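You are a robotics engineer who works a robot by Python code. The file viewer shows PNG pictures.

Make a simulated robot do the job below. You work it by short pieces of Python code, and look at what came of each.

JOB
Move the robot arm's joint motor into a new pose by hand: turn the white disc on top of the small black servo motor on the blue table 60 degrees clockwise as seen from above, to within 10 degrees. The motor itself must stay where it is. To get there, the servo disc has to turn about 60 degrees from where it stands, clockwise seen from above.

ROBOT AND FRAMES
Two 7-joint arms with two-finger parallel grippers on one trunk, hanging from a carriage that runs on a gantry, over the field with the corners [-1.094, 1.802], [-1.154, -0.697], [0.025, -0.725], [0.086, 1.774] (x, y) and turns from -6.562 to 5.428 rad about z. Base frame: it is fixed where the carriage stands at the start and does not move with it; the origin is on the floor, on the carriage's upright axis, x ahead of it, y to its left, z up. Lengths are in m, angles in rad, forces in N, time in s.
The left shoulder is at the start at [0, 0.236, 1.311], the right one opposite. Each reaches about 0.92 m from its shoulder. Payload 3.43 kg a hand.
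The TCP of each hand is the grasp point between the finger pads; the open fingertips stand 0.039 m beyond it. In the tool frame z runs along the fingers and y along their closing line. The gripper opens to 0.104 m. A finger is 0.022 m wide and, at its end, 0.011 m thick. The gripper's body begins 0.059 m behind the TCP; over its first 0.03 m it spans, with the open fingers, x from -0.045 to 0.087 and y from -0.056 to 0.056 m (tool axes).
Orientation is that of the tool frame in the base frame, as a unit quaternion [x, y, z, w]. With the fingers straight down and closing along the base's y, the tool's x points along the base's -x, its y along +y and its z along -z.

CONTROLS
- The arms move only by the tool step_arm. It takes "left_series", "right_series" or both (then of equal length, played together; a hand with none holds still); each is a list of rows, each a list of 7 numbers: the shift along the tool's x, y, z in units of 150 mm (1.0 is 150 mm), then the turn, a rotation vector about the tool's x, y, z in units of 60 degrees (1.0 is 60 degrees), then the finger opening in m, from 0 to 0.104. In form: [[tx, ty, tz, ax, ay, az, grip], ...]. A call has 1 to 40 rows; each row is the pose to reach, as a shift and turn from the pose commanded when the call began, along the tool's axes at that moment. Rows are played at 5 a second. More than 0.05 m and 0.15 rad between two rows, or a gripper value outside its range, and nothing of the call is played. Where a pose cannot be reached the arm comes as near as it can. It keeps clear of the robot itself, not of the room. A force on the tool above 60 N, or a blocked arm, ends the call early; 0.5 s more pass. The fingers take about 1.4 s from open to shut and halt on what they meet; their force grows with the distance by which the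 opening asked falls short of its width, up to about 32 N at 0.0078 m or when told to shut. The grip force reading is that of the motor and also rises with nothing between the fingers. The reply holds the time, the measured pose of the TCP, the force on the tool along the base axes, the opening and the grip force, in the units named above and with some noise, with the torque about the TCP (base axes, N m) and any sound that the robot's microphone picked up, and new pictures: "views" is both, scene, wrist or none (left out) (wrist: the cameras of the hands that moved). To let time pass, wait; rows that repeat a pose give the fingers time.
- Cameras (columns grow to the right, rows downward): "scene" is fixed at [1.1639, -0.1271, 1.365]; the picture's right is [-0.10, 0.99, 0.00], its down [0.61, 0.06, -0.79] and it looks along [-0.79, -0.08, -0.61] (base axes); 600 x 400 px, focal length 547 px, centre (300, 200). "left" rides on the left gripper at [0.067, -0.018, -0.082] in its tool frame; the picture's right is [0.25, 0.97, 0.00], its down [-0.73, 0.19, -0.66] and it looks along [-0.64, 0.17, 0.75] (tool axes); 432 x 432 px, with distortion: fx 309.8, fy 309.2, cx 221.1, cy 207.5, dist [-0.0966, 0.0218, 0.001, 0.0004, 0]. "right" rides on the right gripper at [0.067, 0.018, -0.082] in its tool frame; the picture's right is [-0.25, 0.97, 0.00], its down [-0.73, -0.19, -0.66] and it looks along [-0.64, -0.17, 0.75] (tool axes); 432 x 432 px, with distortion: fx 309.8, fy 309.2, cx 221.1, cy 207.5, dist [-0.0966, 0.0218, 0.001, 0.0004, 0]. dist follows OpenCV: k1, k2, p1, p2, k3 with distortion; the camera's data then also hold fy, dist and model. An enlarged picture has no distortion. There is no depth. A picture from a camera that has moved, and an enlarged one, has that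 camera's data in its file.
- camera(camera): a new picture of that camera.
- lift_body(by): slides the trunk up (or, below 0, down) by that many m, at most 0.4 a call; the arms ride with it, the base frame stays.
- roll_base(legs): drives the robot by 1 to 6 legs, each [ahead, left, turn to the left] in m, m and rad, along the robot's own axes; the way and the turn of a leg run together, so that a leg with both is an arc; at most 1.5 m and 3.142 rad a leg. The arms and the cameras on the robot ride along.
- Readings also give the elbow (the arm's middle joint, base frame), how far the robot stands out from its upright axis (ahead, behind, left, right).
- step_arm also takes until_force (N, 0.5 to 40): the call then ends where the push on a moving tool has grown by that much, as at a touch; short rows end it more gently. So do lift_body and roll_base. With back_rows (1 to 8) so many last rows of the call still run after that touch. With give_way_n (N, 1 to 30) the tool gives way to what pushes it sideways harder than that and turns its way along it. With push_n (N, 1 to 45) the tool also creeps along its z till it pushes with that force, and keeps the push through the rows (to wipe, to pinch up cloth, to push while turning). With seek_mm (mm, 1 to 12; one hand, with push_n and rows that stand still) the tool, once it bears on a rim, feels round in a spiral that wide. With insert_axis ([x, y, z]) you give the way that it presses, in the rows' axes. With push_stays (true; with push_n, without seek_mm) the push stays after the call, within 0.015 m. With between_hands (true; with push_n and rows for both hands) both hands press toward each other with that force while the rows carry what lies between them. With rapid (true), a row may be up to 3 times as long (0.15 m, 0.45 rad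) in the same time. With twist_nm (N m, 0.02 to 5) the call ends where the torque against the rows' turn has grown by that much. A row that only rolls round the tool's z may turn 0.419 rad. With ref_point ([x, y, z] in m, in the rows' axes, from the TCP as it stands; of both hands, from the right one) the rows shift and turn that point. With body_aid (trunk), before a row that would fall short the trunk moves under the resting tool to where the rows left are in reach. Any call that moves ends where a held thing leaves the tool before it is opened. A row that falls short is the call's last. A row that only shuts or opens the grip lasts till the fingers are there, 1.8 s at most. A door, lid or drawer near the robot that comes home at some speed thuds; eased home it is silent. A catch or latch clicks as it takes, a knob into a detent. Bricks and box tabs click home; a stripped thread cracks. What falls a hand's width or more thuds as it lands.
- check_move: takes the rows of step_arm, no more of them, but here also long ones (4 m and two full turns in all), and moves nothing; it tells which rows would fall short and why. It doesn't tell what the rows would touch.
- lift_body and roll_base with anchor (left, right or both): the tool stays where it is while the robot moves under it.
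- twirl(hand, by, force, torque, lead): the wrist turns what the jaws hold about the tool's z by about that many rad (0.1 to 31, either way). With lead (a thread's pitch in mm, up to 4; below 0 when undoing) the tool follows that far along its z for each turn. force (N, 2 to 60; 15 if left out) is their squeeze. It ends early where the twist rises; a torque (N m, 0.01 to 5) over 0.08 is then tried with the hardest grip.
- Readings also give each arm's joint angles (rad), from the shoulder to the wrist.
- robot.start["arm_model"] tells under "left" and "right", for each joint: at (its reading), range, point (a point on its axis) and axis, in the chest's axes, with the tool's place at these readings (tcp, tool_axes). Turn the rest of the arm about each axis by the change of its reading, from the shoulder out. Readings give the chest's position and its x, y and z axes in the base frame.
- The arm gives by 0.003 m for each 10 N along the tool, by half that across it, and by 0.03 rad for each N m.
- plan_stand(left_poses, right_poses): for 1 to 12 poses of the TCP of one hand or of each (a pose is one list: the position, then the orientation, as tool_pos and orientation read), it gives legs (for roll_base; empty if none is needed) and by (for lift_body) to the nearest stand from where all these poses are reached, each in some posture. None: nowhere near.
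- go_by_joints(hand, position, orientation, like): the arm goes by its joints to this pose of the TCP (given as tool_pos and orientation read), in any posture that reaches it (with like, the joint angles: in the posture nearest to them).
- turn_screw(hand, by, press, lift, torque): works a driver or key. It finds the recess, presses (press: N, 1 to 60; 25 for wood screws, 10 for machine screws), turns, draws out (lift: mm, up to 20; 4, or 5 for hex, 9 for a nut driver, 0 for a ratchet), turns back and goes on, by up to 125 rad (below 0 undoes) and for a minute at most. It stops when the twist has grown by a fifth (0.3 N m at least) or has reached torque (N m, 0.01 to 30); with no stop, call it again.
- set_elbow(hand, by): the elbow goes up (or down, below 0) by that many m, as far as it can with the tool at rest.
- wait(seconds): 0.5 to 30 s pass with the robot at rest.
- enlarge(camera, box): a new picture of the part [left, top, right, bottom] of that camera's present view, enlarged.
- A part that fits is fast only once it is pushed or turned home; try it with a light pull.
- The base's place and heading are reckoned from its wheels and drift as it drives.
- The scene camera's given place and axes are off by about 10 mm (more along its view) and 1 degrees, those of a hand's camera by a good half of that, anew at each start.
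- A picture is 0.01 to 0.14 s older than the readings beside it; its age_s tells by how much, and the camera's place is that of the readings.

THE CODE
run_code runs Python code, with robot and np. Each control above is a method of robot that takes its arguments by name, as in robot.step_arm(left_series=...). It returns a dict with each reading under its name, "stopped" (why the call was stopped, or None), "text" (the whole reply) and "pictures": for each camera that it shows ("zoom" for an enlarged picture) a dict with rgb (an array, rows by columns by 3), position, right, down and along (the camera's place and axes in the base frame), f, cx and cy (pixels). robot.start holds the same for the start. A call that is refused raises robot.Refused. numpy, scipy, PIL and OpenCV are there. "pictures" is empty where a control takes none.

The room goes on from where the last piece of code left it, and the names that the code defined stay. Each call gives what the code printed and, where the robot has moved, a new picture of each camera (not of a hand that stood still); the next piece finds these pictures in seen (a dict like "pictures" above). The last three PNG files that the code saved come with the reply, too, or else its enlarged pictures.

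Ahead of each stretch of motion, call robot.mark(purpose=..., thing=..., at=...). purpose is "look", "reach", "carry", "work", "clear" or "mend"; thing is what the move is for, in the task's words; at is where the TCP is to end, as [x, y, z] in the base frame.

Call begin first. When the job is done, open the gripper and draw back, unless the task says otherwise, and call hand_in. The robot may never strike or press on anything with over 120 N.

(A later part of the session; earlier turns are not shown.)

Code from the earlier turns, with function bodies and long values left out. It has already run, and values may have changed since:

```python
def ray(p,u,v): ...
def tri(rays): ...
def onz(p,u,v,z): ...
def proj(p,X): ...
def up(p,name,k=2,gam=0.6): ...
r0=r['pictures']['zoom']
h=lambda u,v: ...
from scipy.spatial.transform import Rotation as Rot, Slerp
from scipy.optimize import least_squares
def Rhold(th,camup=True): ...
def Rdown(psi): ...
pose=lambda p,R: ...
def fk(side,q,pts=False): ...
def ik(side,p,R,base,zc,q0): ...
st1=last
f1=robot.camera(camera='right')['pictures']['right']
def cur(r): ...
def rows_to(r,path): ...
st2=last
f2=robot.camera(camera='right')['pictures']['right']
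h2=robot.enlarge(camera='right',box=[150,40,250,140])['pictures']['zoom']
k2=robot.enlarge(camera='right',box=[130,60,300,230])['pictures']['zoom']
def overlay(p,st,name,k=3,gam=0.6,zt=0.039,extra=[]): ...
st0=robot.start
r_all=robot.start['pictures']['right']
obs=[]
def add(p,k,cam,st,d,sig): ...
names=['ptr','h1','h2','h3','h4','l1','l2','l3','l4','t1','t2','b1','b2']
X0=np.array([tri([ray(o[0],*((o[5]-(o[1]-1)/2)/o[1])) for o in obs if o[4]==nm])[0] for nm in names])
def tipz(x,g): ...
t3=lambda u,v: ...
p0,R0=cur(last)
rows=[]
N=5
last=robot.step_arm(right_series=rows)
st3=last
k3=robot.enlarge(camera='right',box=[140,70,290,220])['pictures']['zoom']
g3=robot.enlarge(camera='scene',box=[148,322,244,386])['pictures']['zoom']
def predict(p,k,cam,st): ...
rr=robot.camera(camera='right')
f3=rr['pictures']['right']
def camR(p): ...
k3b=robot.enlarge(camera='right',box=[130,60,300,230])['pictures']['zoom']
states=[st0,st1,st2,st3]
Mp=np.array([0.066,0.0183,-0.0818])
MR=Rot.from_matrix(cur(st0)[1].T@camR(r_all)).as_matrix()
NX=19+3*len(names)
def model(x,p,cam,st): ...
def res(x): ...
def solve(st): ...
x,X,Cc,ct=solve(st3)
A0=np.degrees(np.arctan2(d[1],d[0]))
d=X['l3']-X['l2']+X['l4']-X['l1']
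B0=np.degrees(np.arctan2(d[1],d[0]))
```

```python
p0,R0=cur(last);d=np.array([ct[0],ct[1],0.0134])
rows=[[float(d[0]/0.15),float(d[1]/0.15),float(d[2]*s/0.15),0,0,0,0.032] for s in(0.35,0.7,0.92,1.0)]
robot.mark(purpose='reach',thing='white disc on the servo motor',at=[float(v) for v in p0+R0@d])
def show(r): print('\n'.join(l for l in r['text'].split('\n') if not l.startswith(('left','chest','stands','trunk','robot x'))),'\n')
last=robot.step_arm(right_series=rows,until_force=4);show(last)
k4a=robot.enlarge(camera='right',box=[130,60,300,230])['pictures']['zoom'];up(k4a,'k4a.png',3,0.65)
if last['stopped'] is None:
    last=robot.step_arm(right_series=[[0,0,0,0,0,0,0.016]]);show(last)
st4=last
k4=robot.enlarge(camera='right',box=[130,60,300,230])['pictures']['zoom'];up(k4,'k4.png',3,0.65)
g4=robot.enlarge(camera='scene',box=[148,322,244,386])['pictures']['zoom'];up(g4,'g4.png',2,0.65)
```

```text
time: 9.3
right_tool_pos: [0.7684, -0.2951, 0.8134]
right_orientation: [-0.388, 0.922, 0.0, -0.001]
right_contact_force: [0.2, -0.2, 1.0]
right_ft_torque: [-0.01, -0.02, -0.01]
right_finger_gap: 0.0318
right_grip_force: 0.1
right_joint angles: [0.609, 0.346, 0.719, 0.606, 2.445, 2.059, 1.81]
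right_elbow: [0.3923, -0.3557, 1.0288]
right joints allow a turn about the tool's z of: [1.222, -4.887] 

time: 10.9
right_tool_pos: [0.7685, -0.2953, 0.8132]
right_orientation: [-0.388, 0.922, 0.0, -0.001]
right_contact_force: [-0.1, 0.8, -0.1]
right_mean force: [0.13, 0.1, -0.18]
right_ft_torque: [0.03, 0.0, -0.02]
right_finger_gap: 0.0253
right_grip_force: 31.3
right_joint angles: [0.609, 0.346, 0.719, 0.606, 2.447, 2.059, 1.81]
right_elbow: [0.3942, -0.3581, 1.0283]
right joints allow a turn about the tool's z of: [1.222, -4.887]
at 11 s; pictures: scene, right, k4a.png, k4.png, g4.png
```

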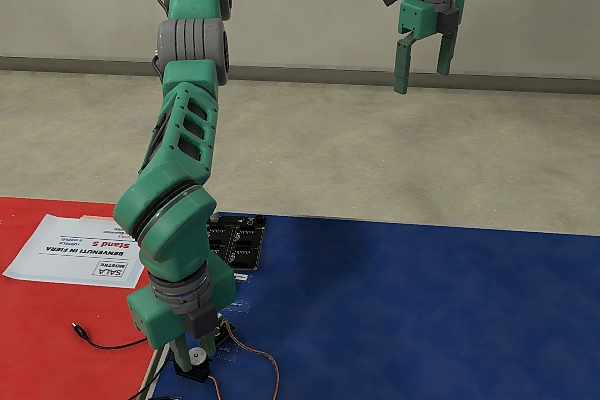

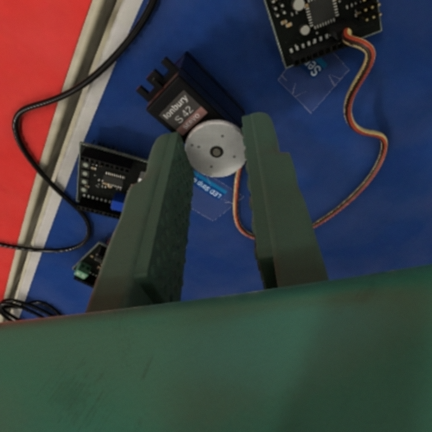

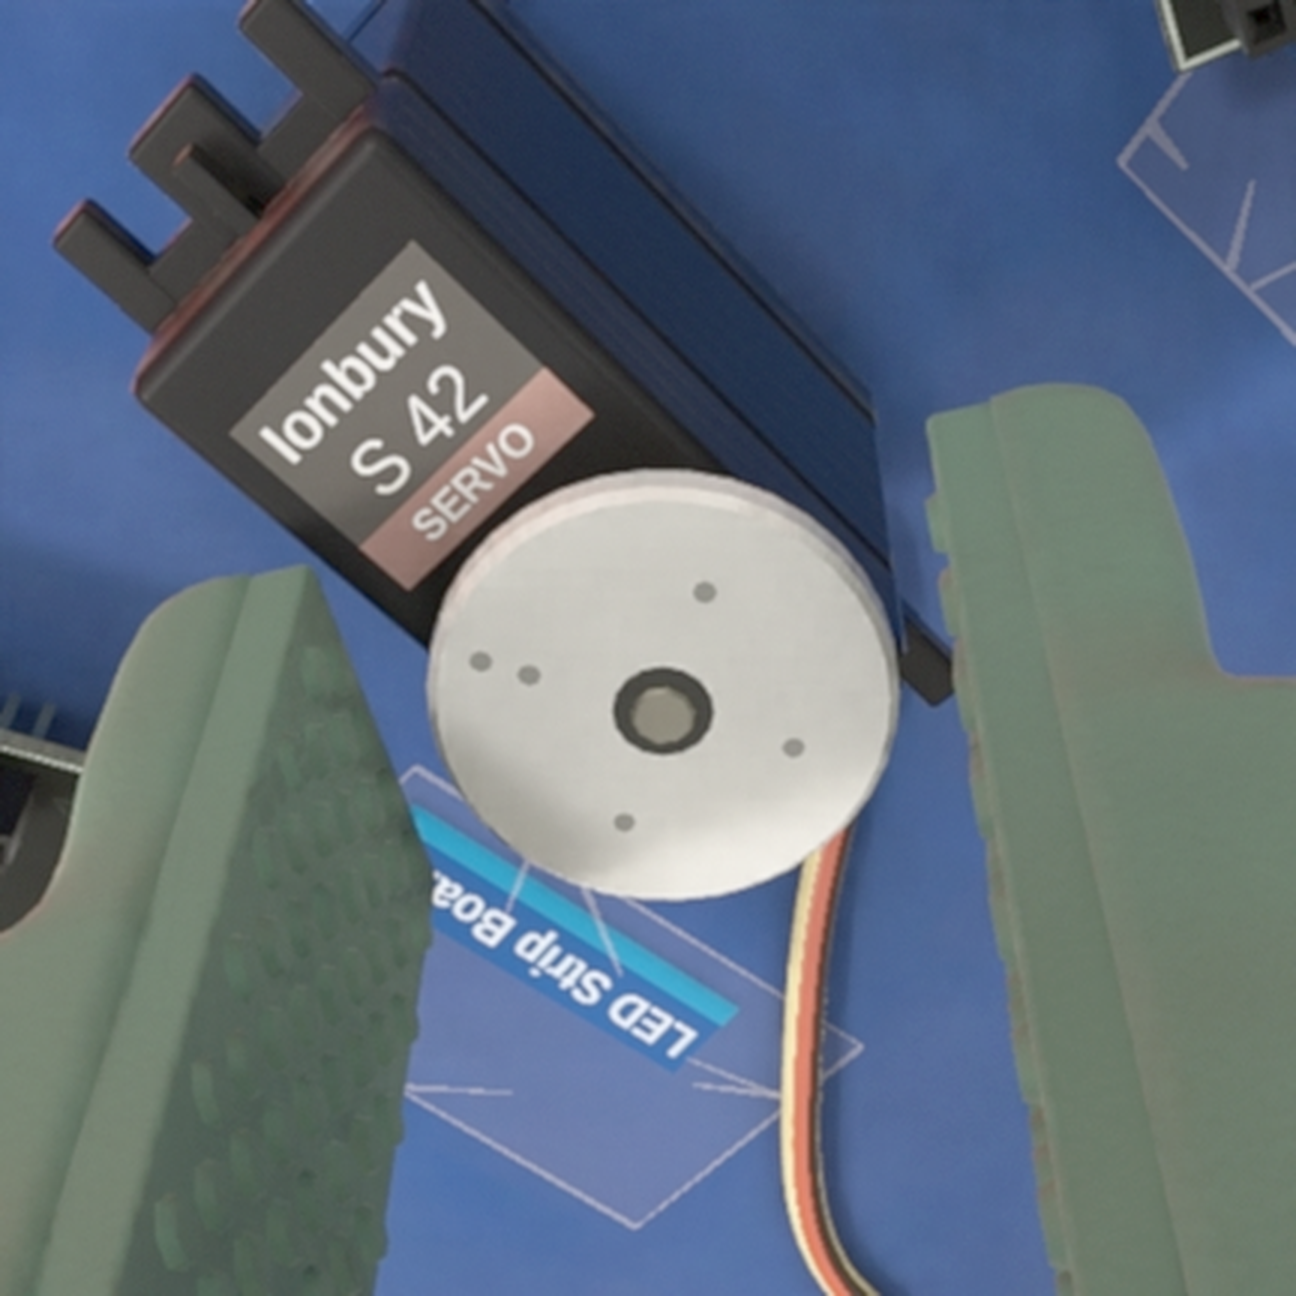

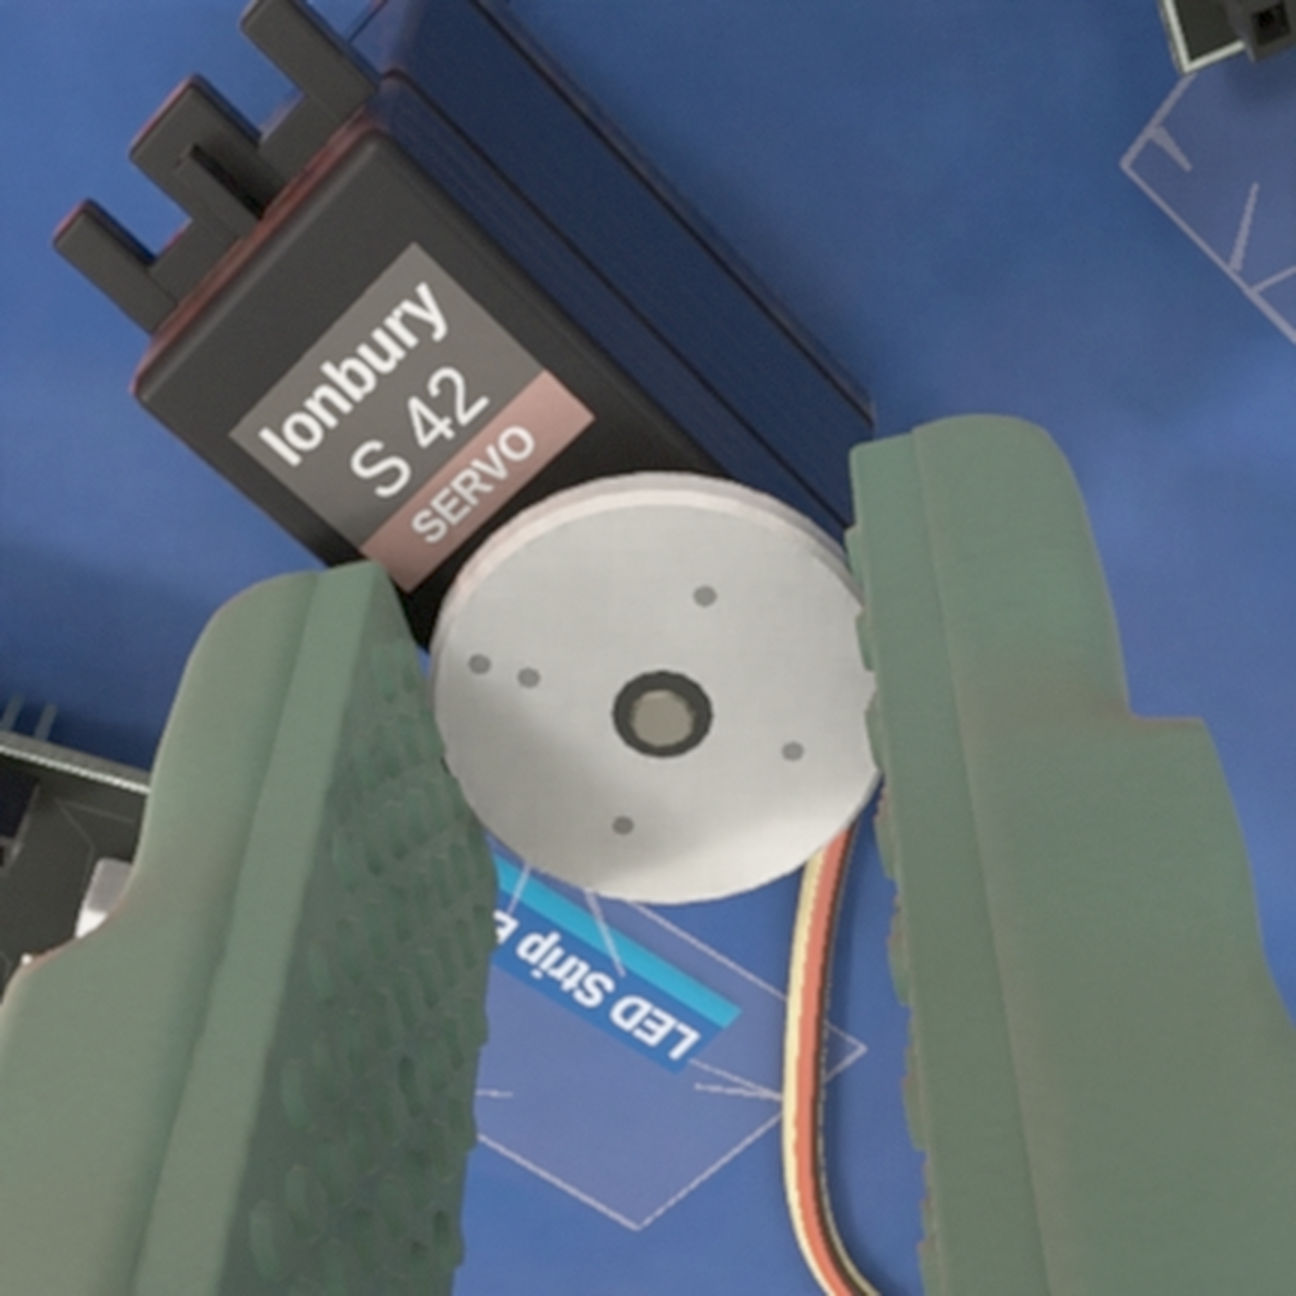

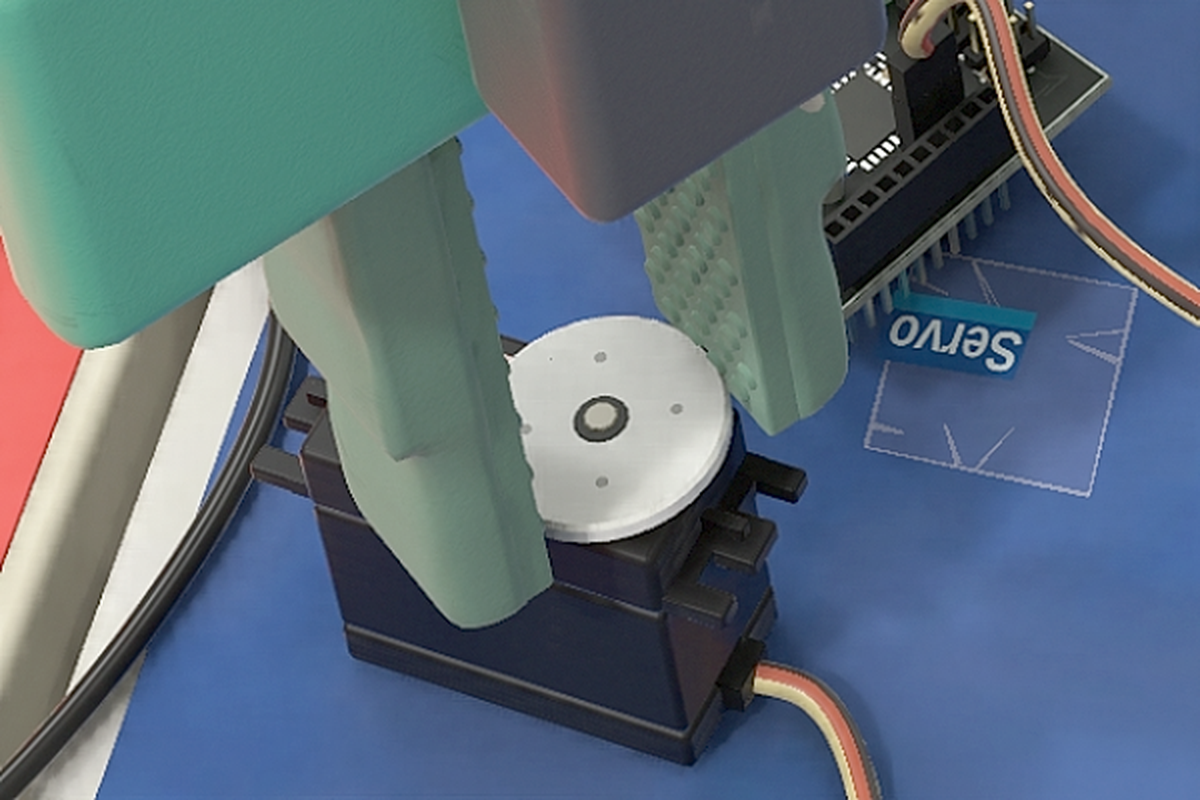

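```python
q,T,R=model(x,k4,'h',st4)
H={'h1':(528,677),'h2':(704,596),'h3':(792,750),'h4':(622,825),'ptr':(479,663),'l1':(415,242),'l2':(230,433),'l3':(409,593),'l4':(596,417)}
s=least_squares(lambda t:np.concatenate([proj(q,X[k]+t)*3+1-np.array(v) for k,v in H.items()]),np.zeros(3),x_scale=1e-3)
ct4=R.T@(Cc+s.x-T);print(s.x,s.cost,'disc in tool',ct4)
p0,R0=cur(last)
robot.mark(purpose='work',thing='white disc on the servo motor',at=[float(v) for v in p0])
last=robot.step_arm(right_series=[[0,0,dz/150,0,0,0,0.016] for dz in(1.5,2.7,3.5,4.2)],until_force=16);show(last)
Fz=last['right_contact_force'][2]
if 8<Fz<25:
    last=robot.step_arm(right_series=[[0,0,0,0,0,d_/60,0.016] for d_ in(3,7,10)],twist_nm=0.3);show(last)
st5=last
k5=robot.enlarge(camera='right',box=[130,60,300,230])['pictures']['zoom'];up(k5,'k5.png',3,0.65)
g5=robot.enlarge(camera='scene',box=[148,322,244,386])['pictures']['zoom'];up(g5,'g5.png',2,0.65)
```

```text
[0.0016 0.0007 0.0001] 14.83946667546922 disc in tool [-0.0001  0.      0.021 ]
time: 11.9
right_tool_pos: [0.7689, -0.2953, 0.8131]
right_orientation: [-0.39, 0.921, 0.0, -0.003]
right_contact_force: [-4.5, -0.3, 7.6]
right_ft_torque: [0.02, 0.19, 0.01]
right_finger_gap: 0.0253
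right_grip_force: 31.4
right_joint angles: [0.609, 0.353, 0.714, 0.6, 2.447, 2.059, 1.81]
right_elbow: [0.3943, -0.3581, 1.0251]
right joints allow a turn about the tool's z of: [1.222, -4.887]
at 12 s; pictures: scene, k5.png, g5.png
```

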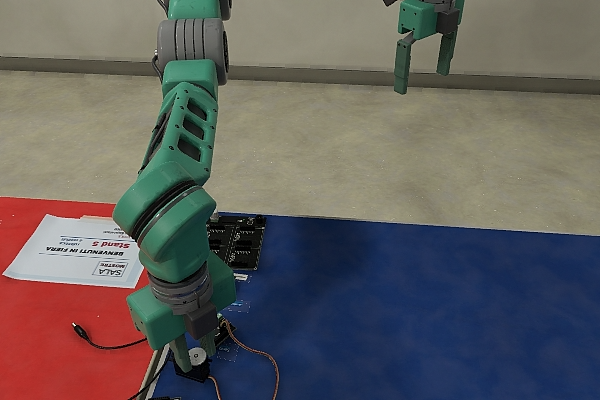

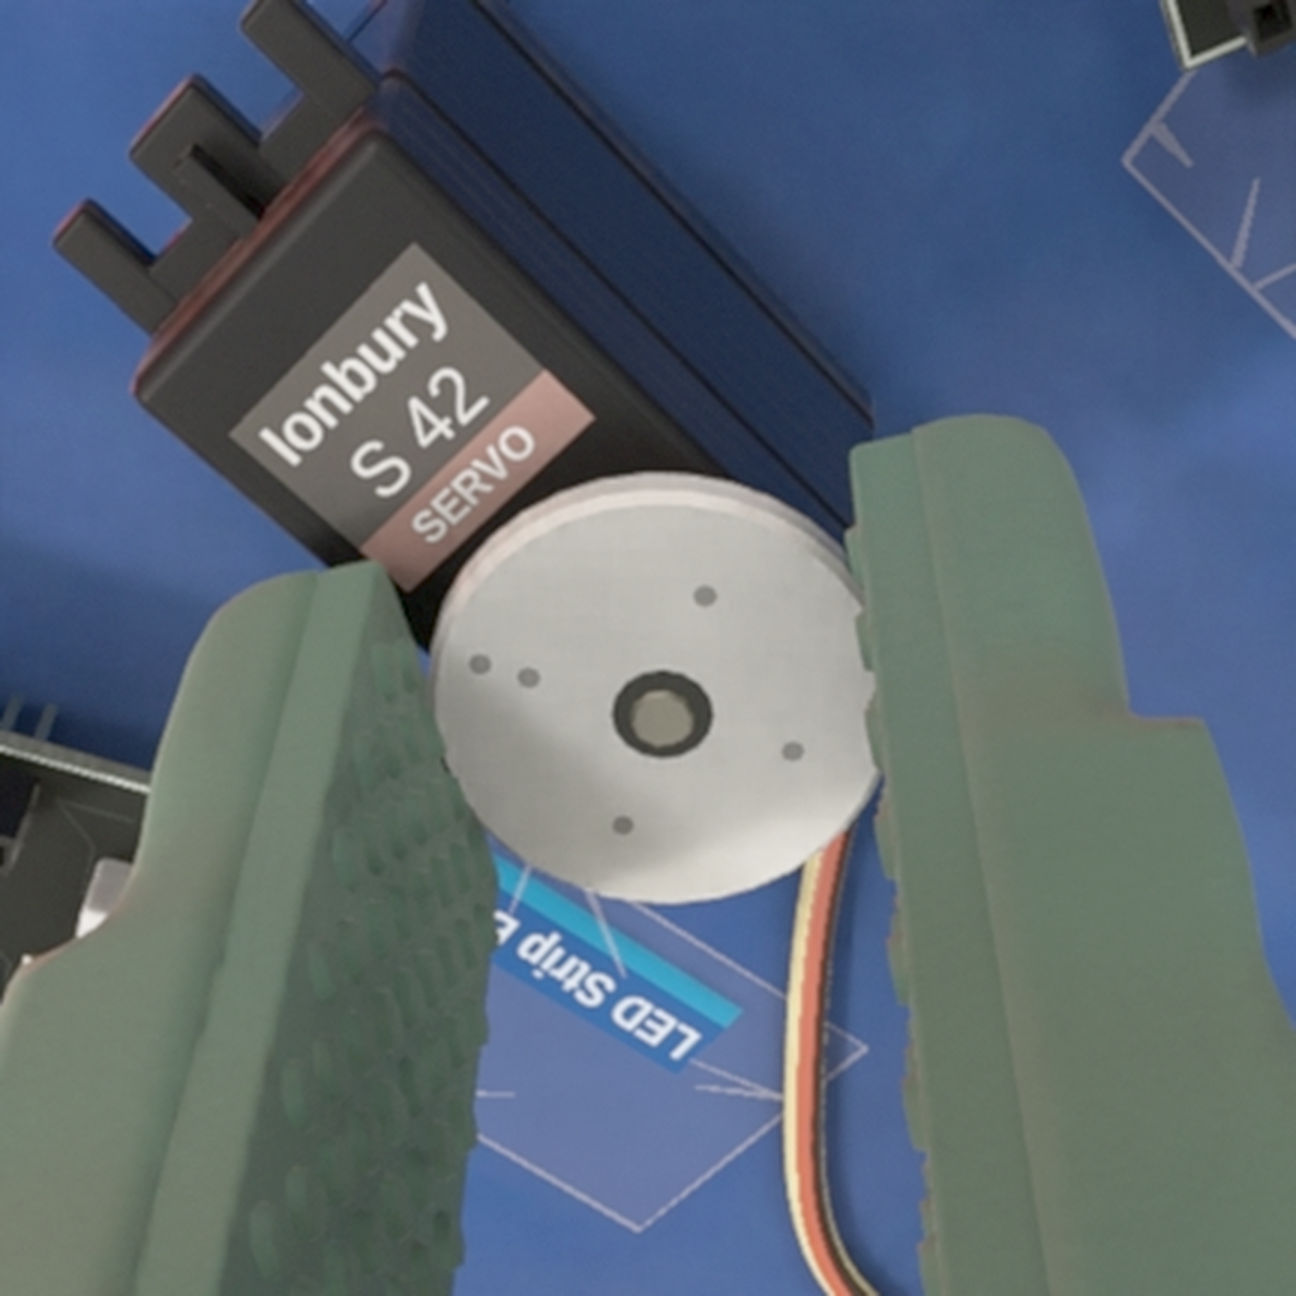

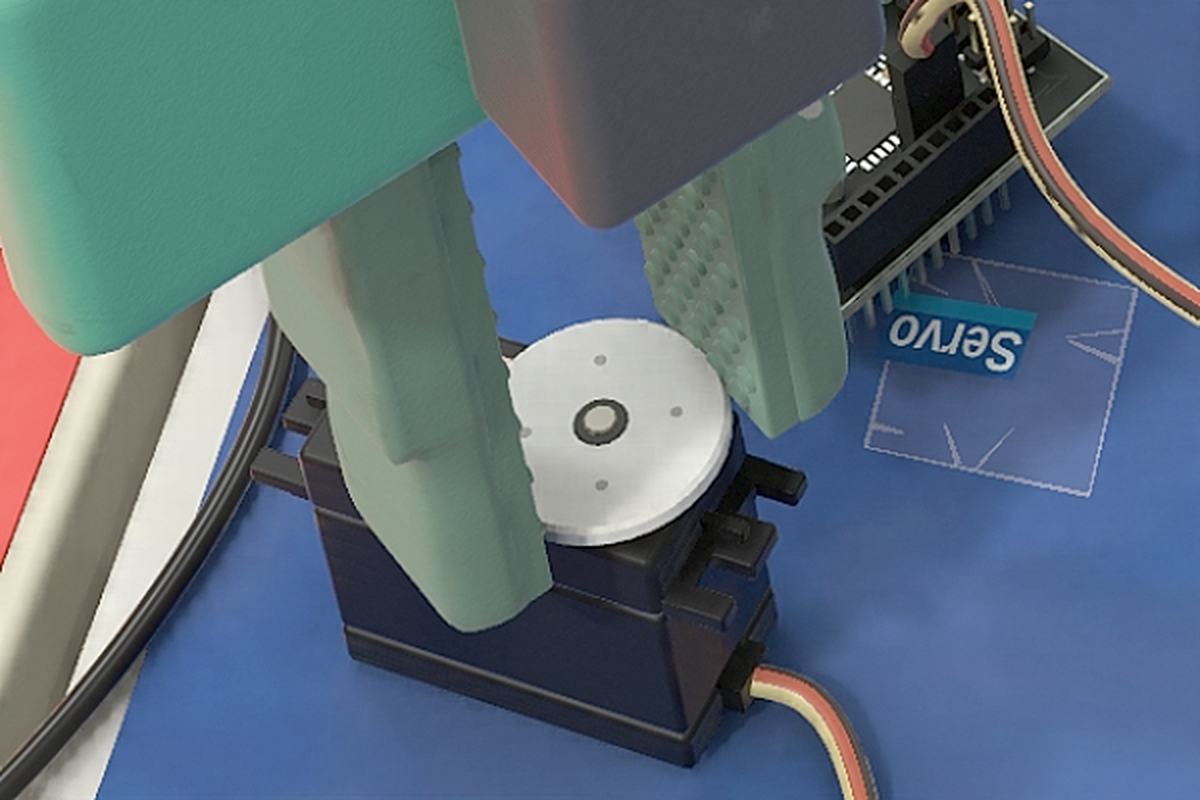

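```python
p0,R0=cur(last);d=R0.T@np.array([-0.0024,-0.0003,-0.0045])
last=robot.step_arm(right_series=[[*[float(v) for v in d*s/0.15],0,0,0,0.016] for s in(0.4,0.8,1.0)],until_force=14);show(last)
F=np.array(last['right_contact_force'])
if 9<F[2]<25 and np.hypot(F[0],F[1])<0.22*F[2]:
    last=robot.step_arm(right_series=[[0,0,0,0,0,d_/60,0.016] for d_ in(3,7,10)],twist_nm=0.3);show(last)
st5=last
k5=robot.enlarge(camera='right',box=[130,60,300,230])['pictures']['zoom'];up(k5,'k5.png',3,0.65)
g5=robot.enlarge(camera='scene',box=[148,322,244,386])['pictures']['zoom'];up(g5,'g5.png',2,0.65)
```

```text
time: 12.8
right_tool_pos: [0.7682, -0.296, 0.8127]
right_orientation: [-0.388, 0.922, 0.0, -0.001]
right_contact_force: [-4.6, -0.4, 14.9]
right_ft_torque: [0.01, 0.19, -0.02]
right_finger_gap: 0.0253
right_grip_force: 30.8
right_joint angles: [0.609, 0.346, 0.716, 0.609, 2.449, 2.058, 1.813]
right_elbow: [0.3942, -0.3572, 1.0255]
right joints allow a turn about the tool's z of: [1.222, -4.887]
at 13 s; pictures: scene, k5.png, g5.png
```

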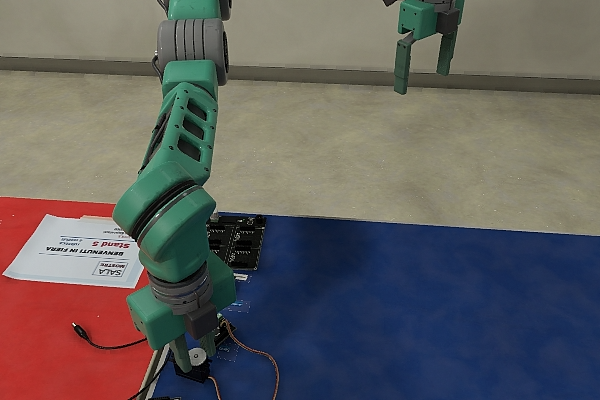

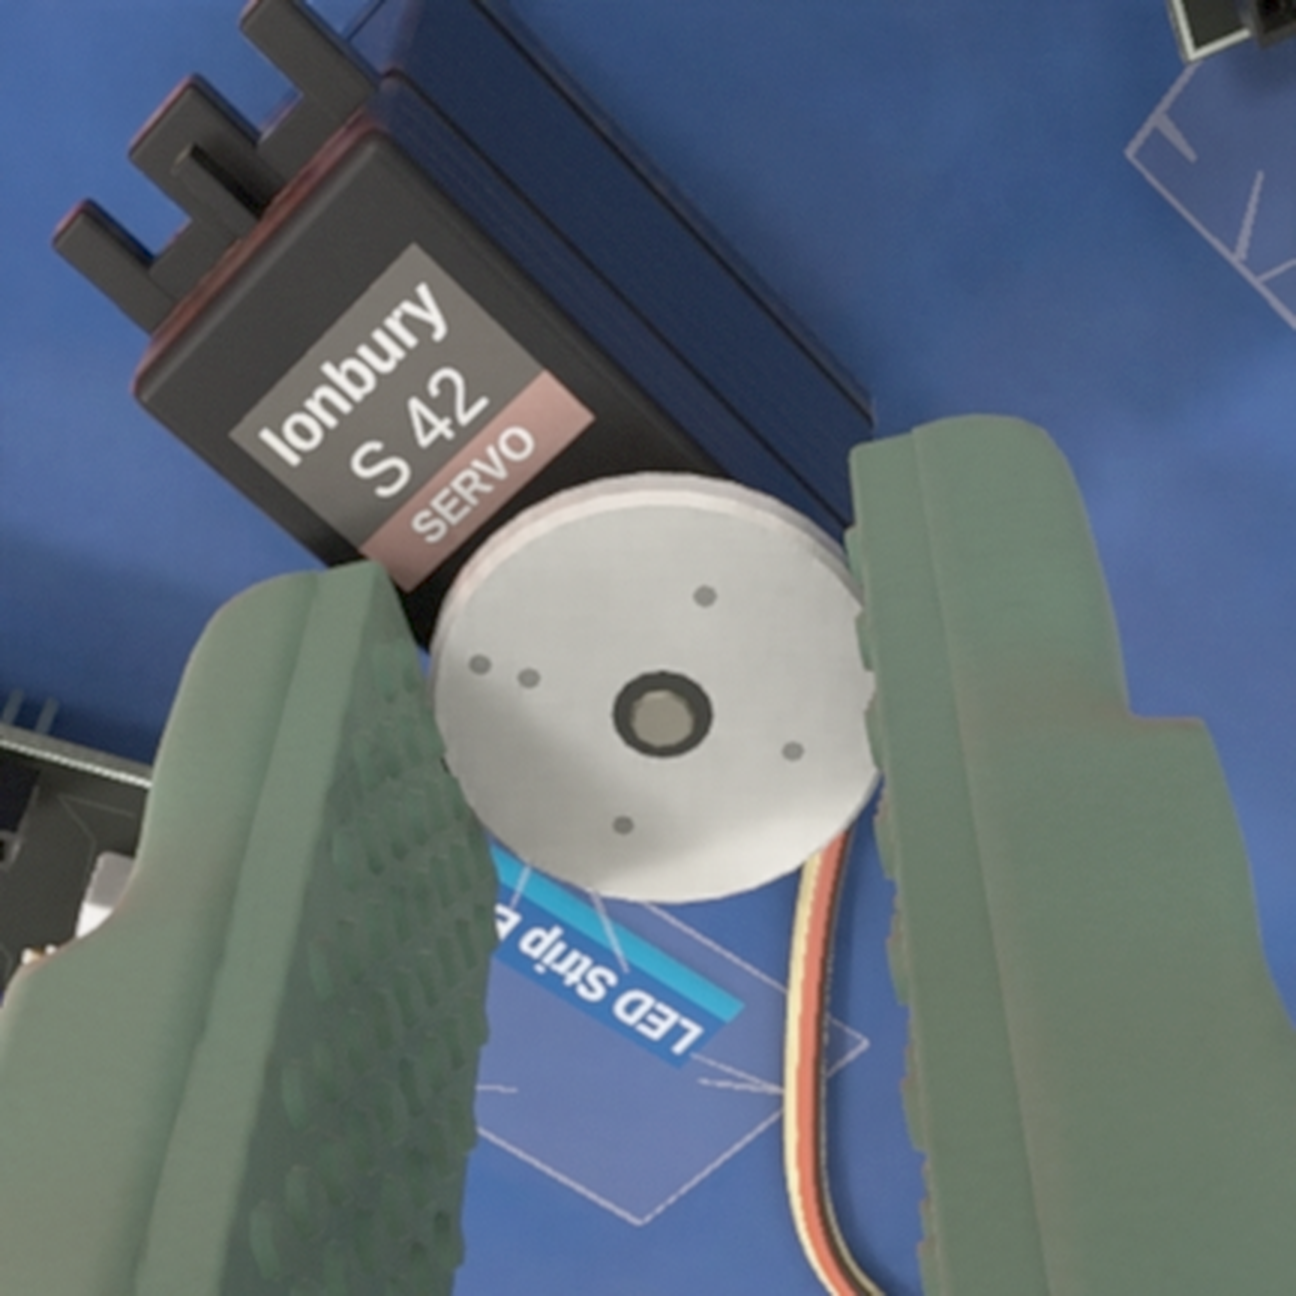

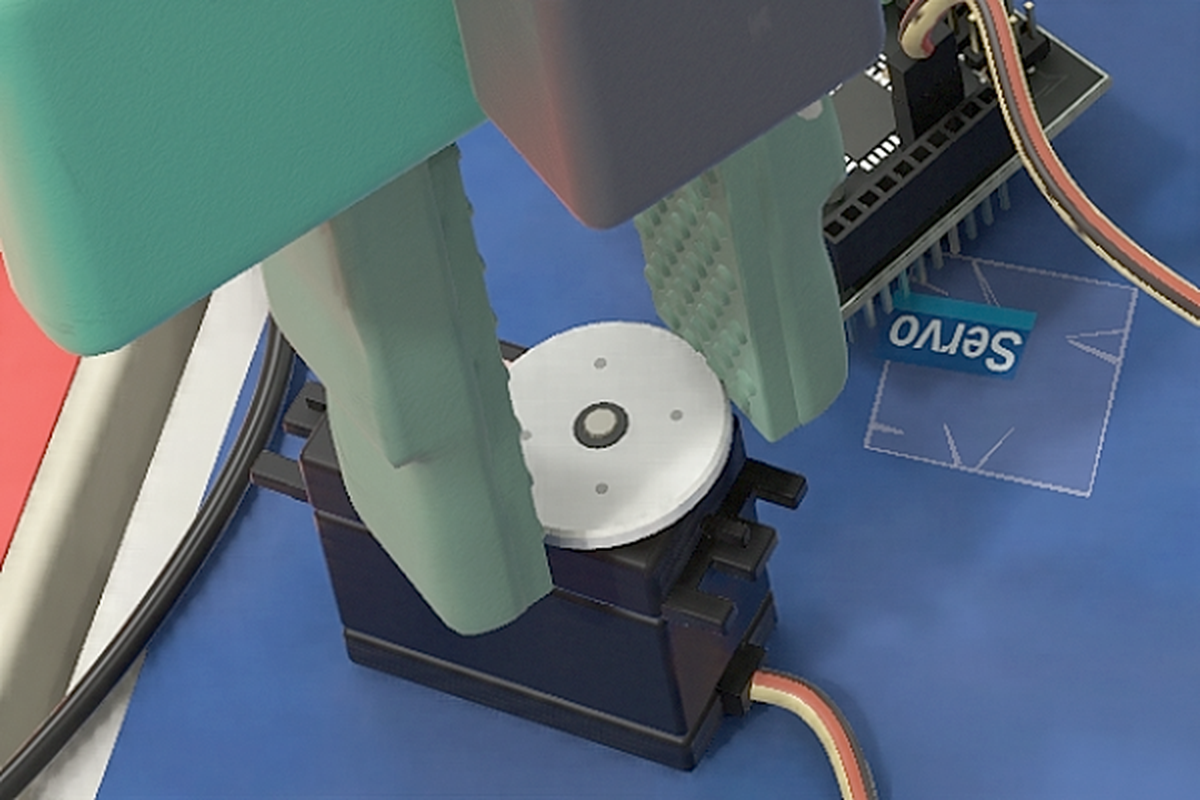

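```python
p0,R0=cur(last);d=R0.T@np.array([-0.0018,-0.0002,-0.0008])
last=robot.step_arm(right_series=[[*[float(v) for v in d/0.15],0,0,d_/60,0.016] for d_ in(1,4,8,12)],twist_nm=0.3);show(last)
st6=last
k6=robot.enlarge(camera='right',box=[130,60,300,230])['pictures']['zoom'];up(k6,'k6.png',3,0.65)
g6=robot.enlarge(camera='scene',box=[148,322,244,386])['pictures']['zoom'];up(g6,'g6.png',2,0.65)
```

```text
time: 14.0
right_tool_pos: [0.7682, -0.296, 0.8127]
right_orientation: [-0.292, 0.956, 0.001, 0.002]
right_contact_force: [-2.6, 0.1, 14.4]
right_ft_torque: [0.01, 0.12, 0.03]
right_finger_gap: 0.0253
right_grip_force: 31.3
right_joint angles: [0.609, 0.342, 0.695, 0.642, 2.445, 2.065, 2.014]
right_elbow: [0.3904, -0.3564, 1.022]
right joints allow a turn about the tool's z of: [1.047, -5.061]
at 14 s; pictures: scene, right, k6.png, g6.png
```

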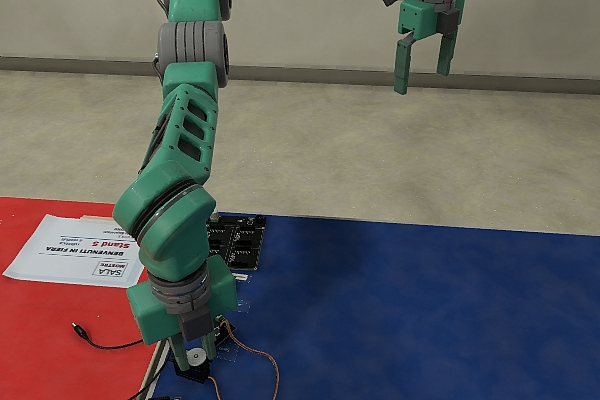

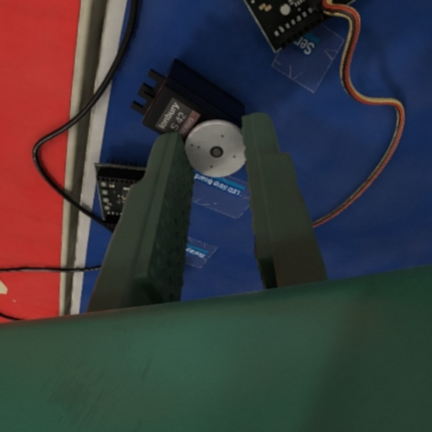

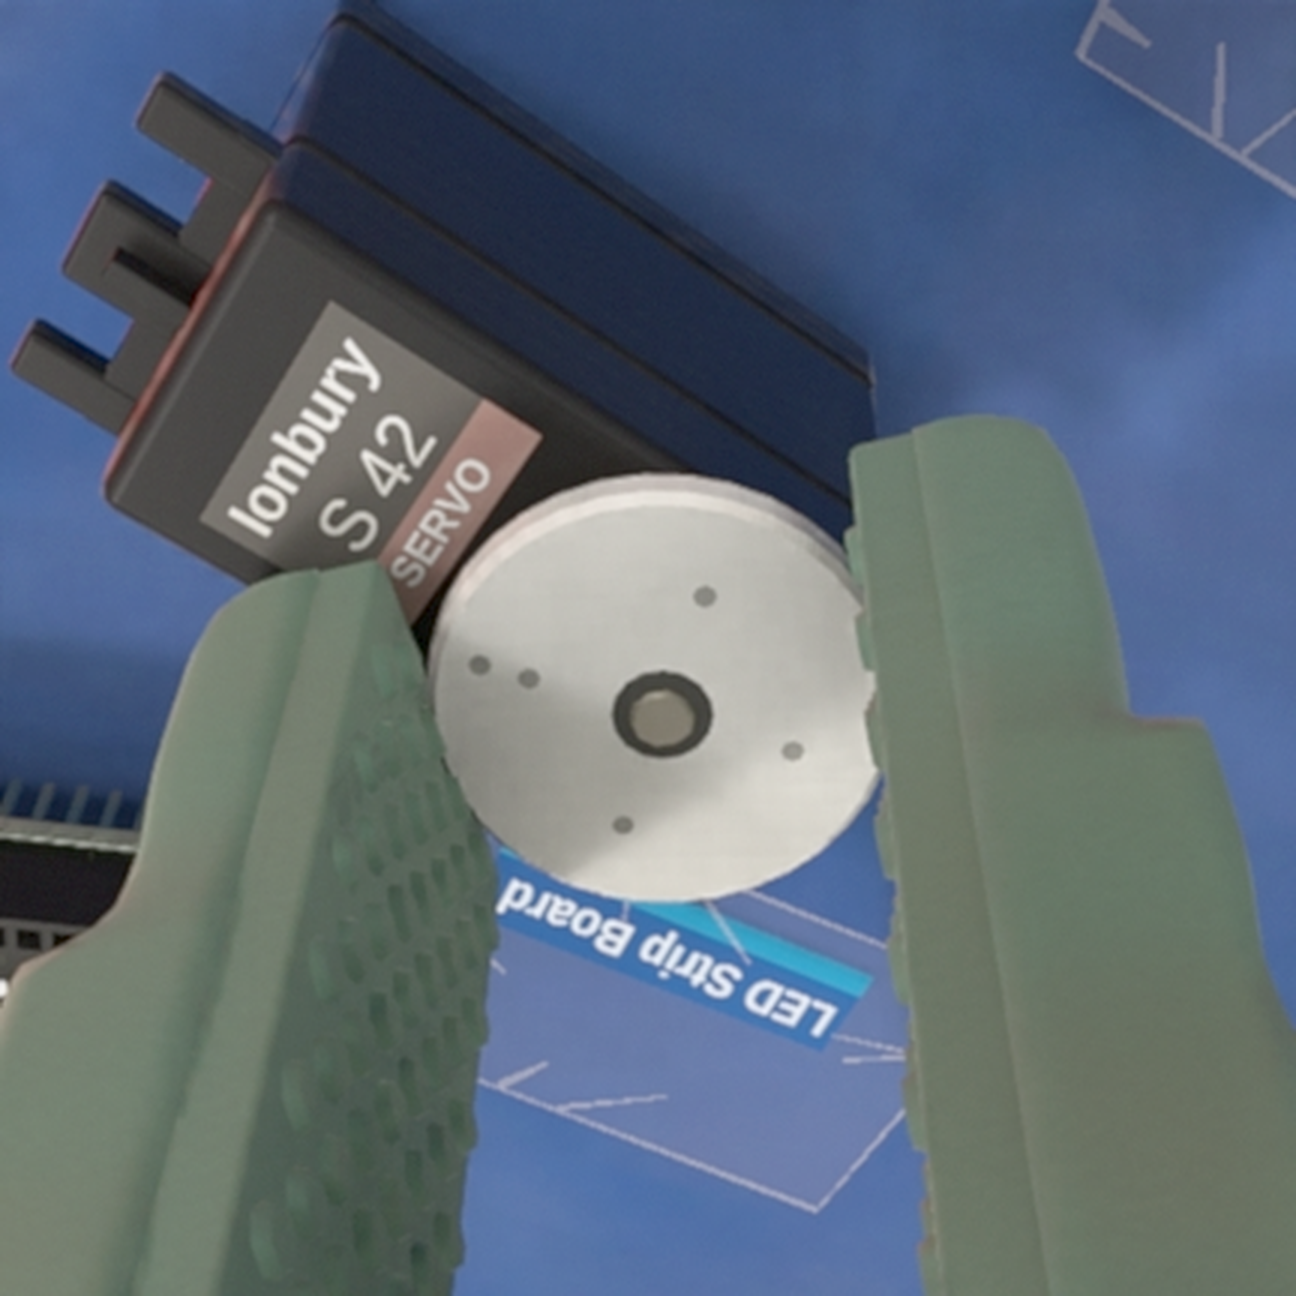

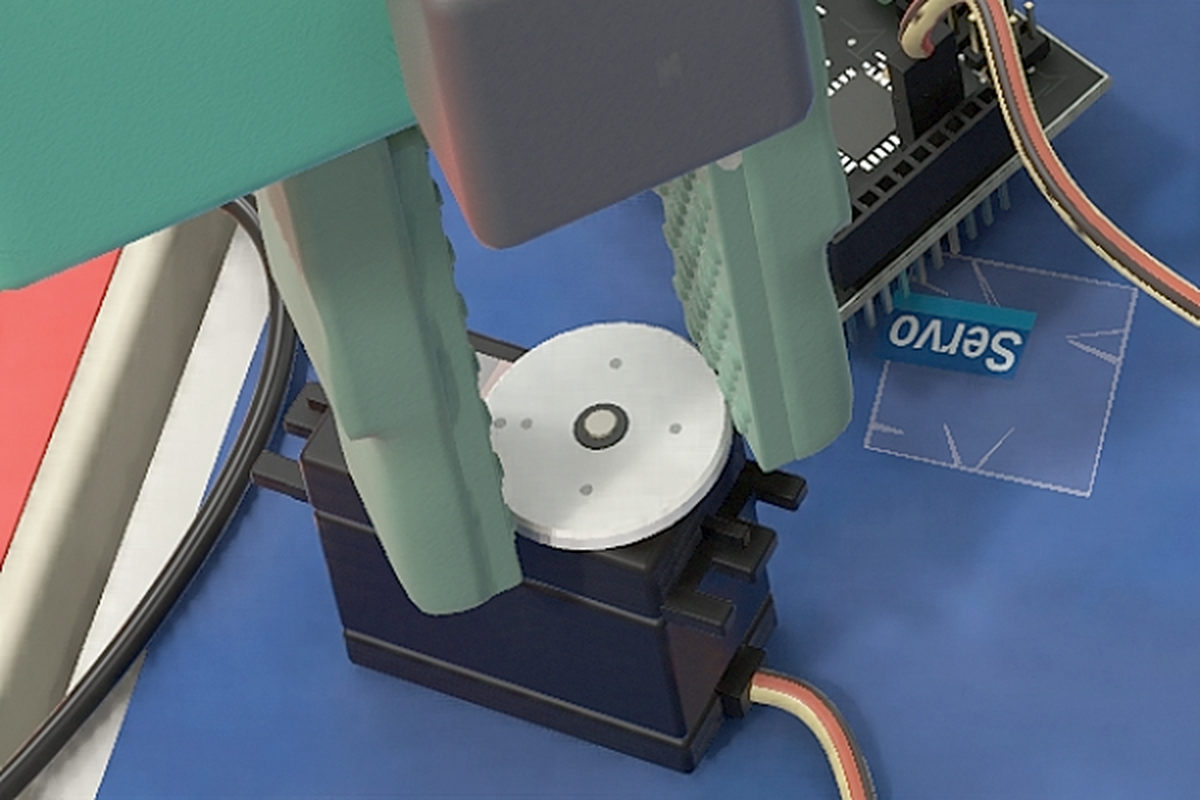

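```python
last=robot.step_arm(right_series=[[0,0,0,0,0,d_/60,0.016] for d_ in(4,11,19,27,35,42,46.5,48.3)],twist_nm=0.2);show(last)
st7=last
k7=robot.enlarge(camera='right',box=[130,60,300,230])['pictures']['zoom'];up(k7,'k7.png',3,0.65)
g7=robot.enlarge(camera='scene',box=[148,322,244,386])['pictures']['zoom'];up(g7,'g7.png',2,0.65)
print(np.degrees(Rot.from_matrix(cur(st7)[1]@cur(st4)[1].T).as_rotvec()))
```

```text
time: 15.8
right_tool_pos: [0.7681, -0.2959, 0.8127]
right_orientation: [0.123, 0.992, -0.001, 0.006]
right_contact_force: [0.6, 0.3, 15.0]
right_ft_torque: [-0.08, 0.08, 0.03]
right_finger_gap: 0.0253
right_grip_force: 31.5
right_joint angles: [0.607, 0.354, 0.625, 0.719, 2.429, 2.084, 2.843]
right_elbow: [0.3884, -0.3576, 1.0143]
right joints allow a turn about the tool's z of: [0.175, -5.934] 

[  0.1539  -0.8292 -59.7806]
at 16 s; pictures: scene, right, k7.png, g7.png
```

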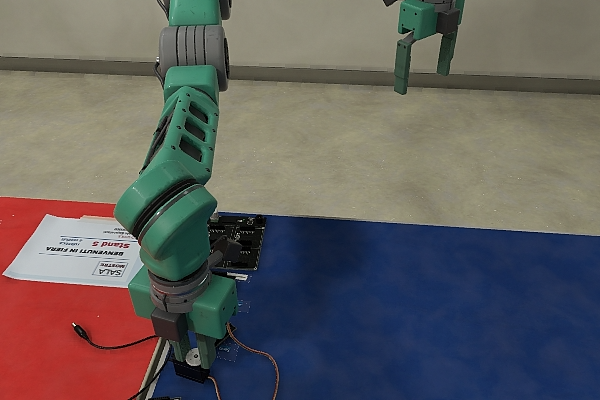

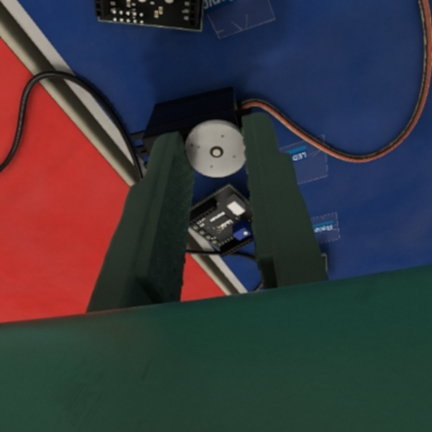

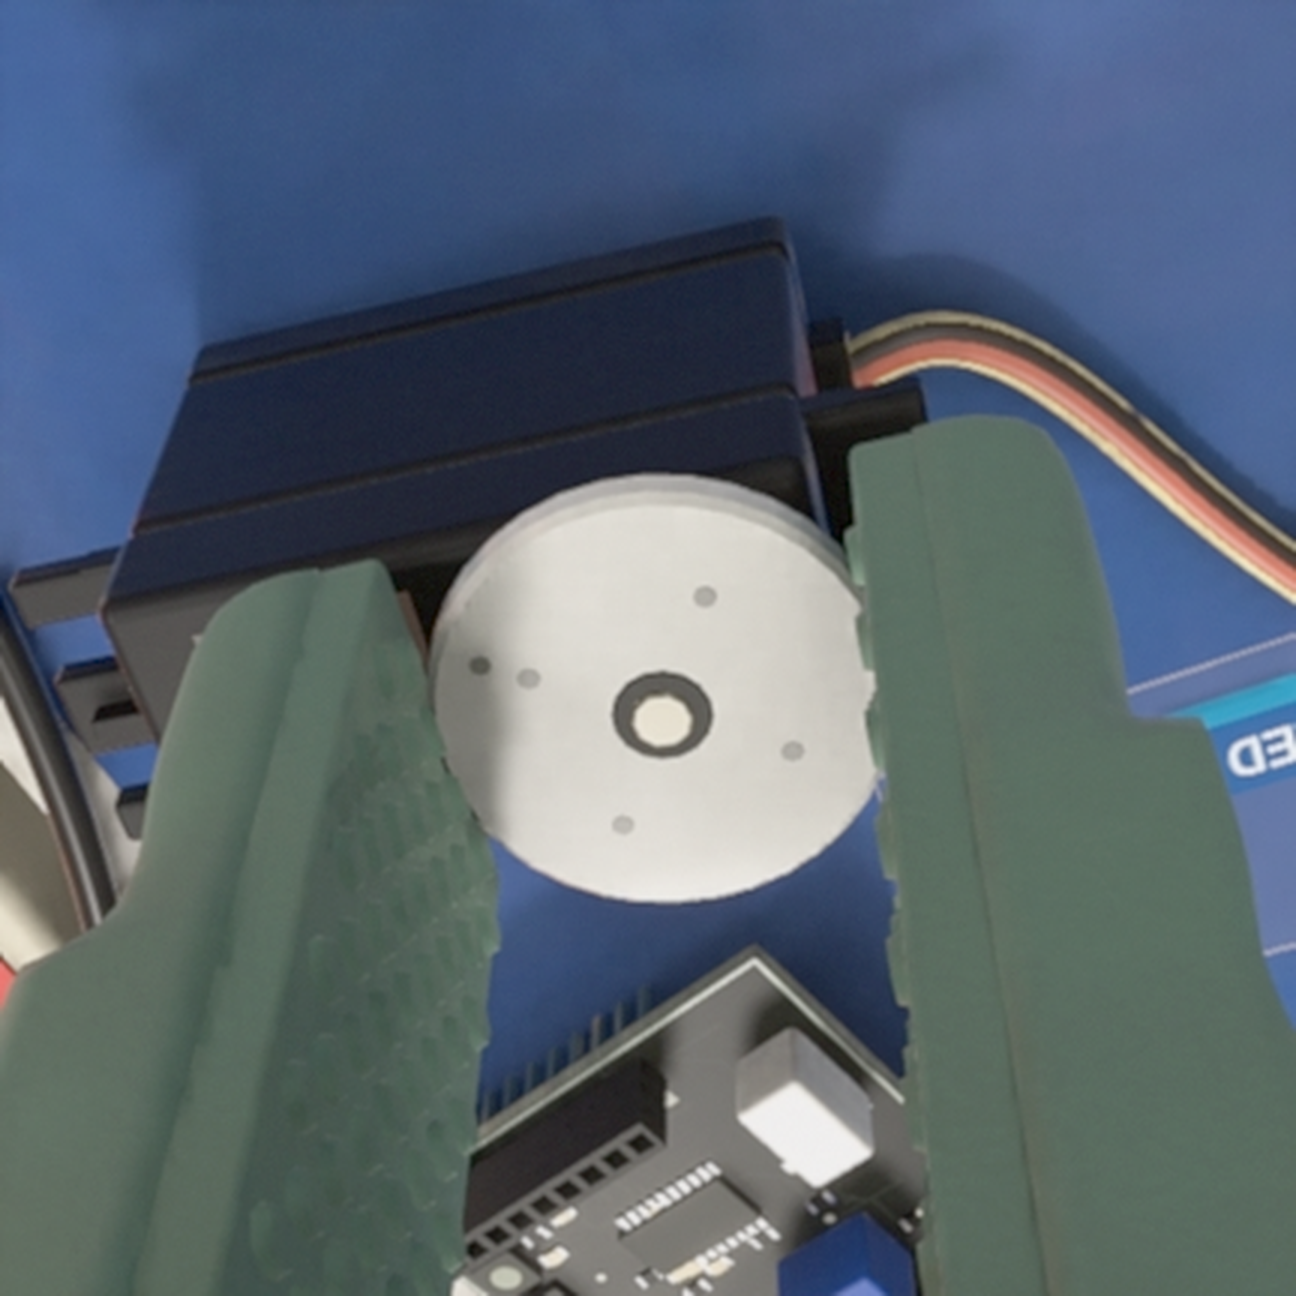

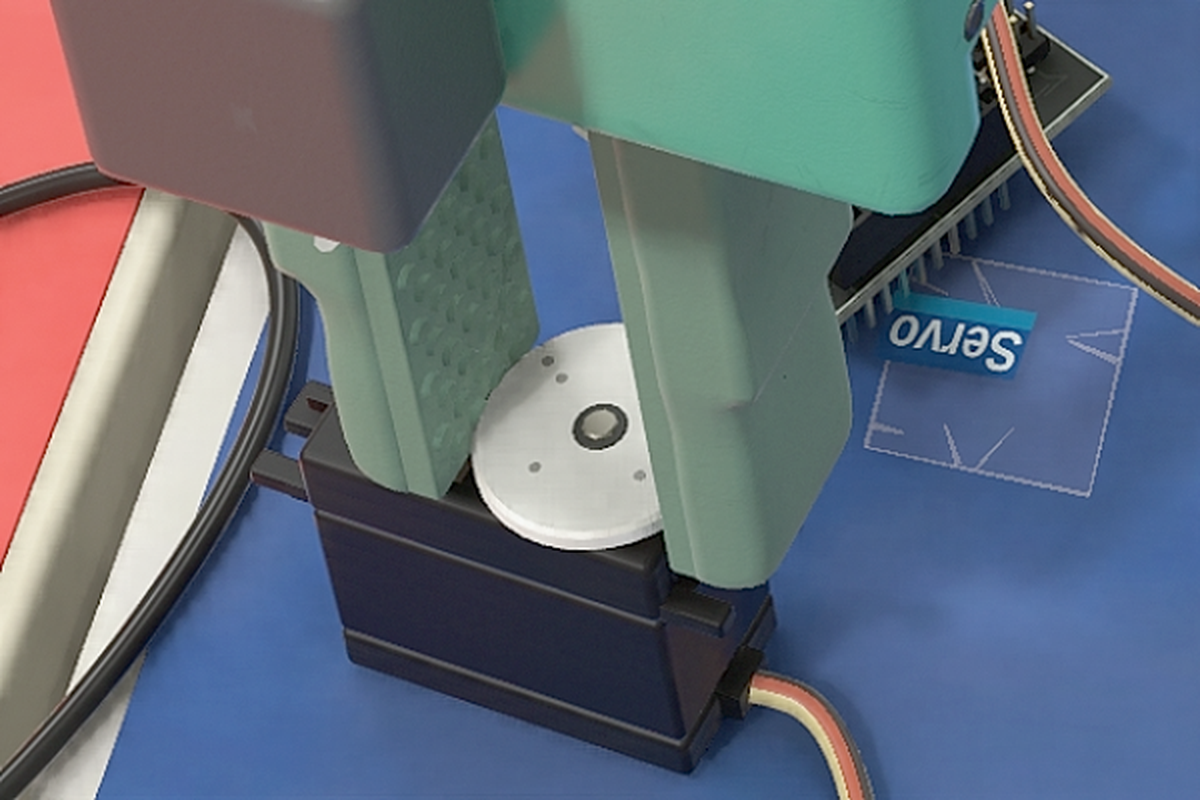

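```python
p0,R0=cur(last);d=R0.T@np.array([0.0040,0.0005,0.0091])
robot.mark(purpose='clear',thing='white disc on the servo motor',at=[float(v) for v in p0+np.array([-0.06,0,0.12])])
last=robot.step_arm(right_series=[[*[float(v) for v in d*s/0.15],0,0,0,0.016] for s in(0.35,0.75,1.0)]);show(last)
F=np.array(last['right_contact_force'])
if np.linalg.norm(F)<3.5:
    last=robot.step_arm(right_series=[[0,0,0,0,0,0,0.031]]);show(last)
    if last['right_finger_gap']>0.029:
        p0,R0=cur(last)
        path=[(p0+np.array([dx,0,dz]),R0,g) for dx,dz,g in((0,0.005,0.031),(0,0.015,0.031),(0,0.032,0.036),(-0.01,0.06,0.05),(-0.03,0.09,0.065),(-0.05,0.112,0.08),(-0.06,0.12,0.08))]
        last=robot.step_arm(right_series=rows_to(last,path));show(last)
s8=robot.enlarge(camera='scene',box=[165,335,225,390])['pictures']['zoom'];up(s8,'s8.png')
s9=robot.enlarge(camera='scene',box=[120,200,330,400])['pictures']['zoom'];up(s9,'s9.png',2,0.8)
```

```text
time: 16.6
right_tool_pos: [0.7684, -0.2959, 0.8129]
right_orientation: [0.123, 0.992, -0.001, 0.001]
right_contact_force: [0.7, -0.1, 0.8]
right_ft_torque: [0.0, -0.13, 0.0]
right_finger_gap: 0.0253
right_grip_force: 31.5
right_joint angles: [0.607, 0.368, 0.62, 0.709, 2.428, 2.089, 2.841]
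right_elbow: [0.3901, -0.3576, 1.0185]
right joints allow a turn about the tool's z of: [0.175, -5.934] 

time: 17.6
right_tool_pos: [0.7673, -0.2965, 0.8112]
right_orientation: [0.124, 0.992, -0.002, 0.0]
right_contact_force: [0.0, -0.4, 0.4]
right_mean force: [0.28, 0.17, 1.14]
right_ft_torque: [-0.02, 0.01, -0.03]
right_finger_gap: 0.0308
right_grip_force: 0.3
right_joint angles: [0.609, 0.372, 0.618, 0.703, 2.426, 2.093, 2.84]
right_elbow: [0.3901, -0.3576, 1.0185]
right joints allow a turn about the tool's z of: [0.175, -5.934] 

time: 19.5
right_tool_pos: [0.7079, -0.294, 0.9316]
right_orientation: [0.124, 0.992, -0.002, -0.001]
right_contact_force: [-0.8, 0.3, -0.8]
right_ft_torque: [-0.04, 0.01, 0.03]
right_finger_gap: 0.08
right_grip_force: 0.0
right_joint angles: [0.588, 0.056, 1.094, 0.817, 2.086, 2.587, 2.52]
right_elbow: [0.3501, -0.3589, 1.0332]
right joints allow a turn about the tool's z of: [0.698, -5.76]
at 19 s; pictures: scene, right, s8.png, s9.png
```

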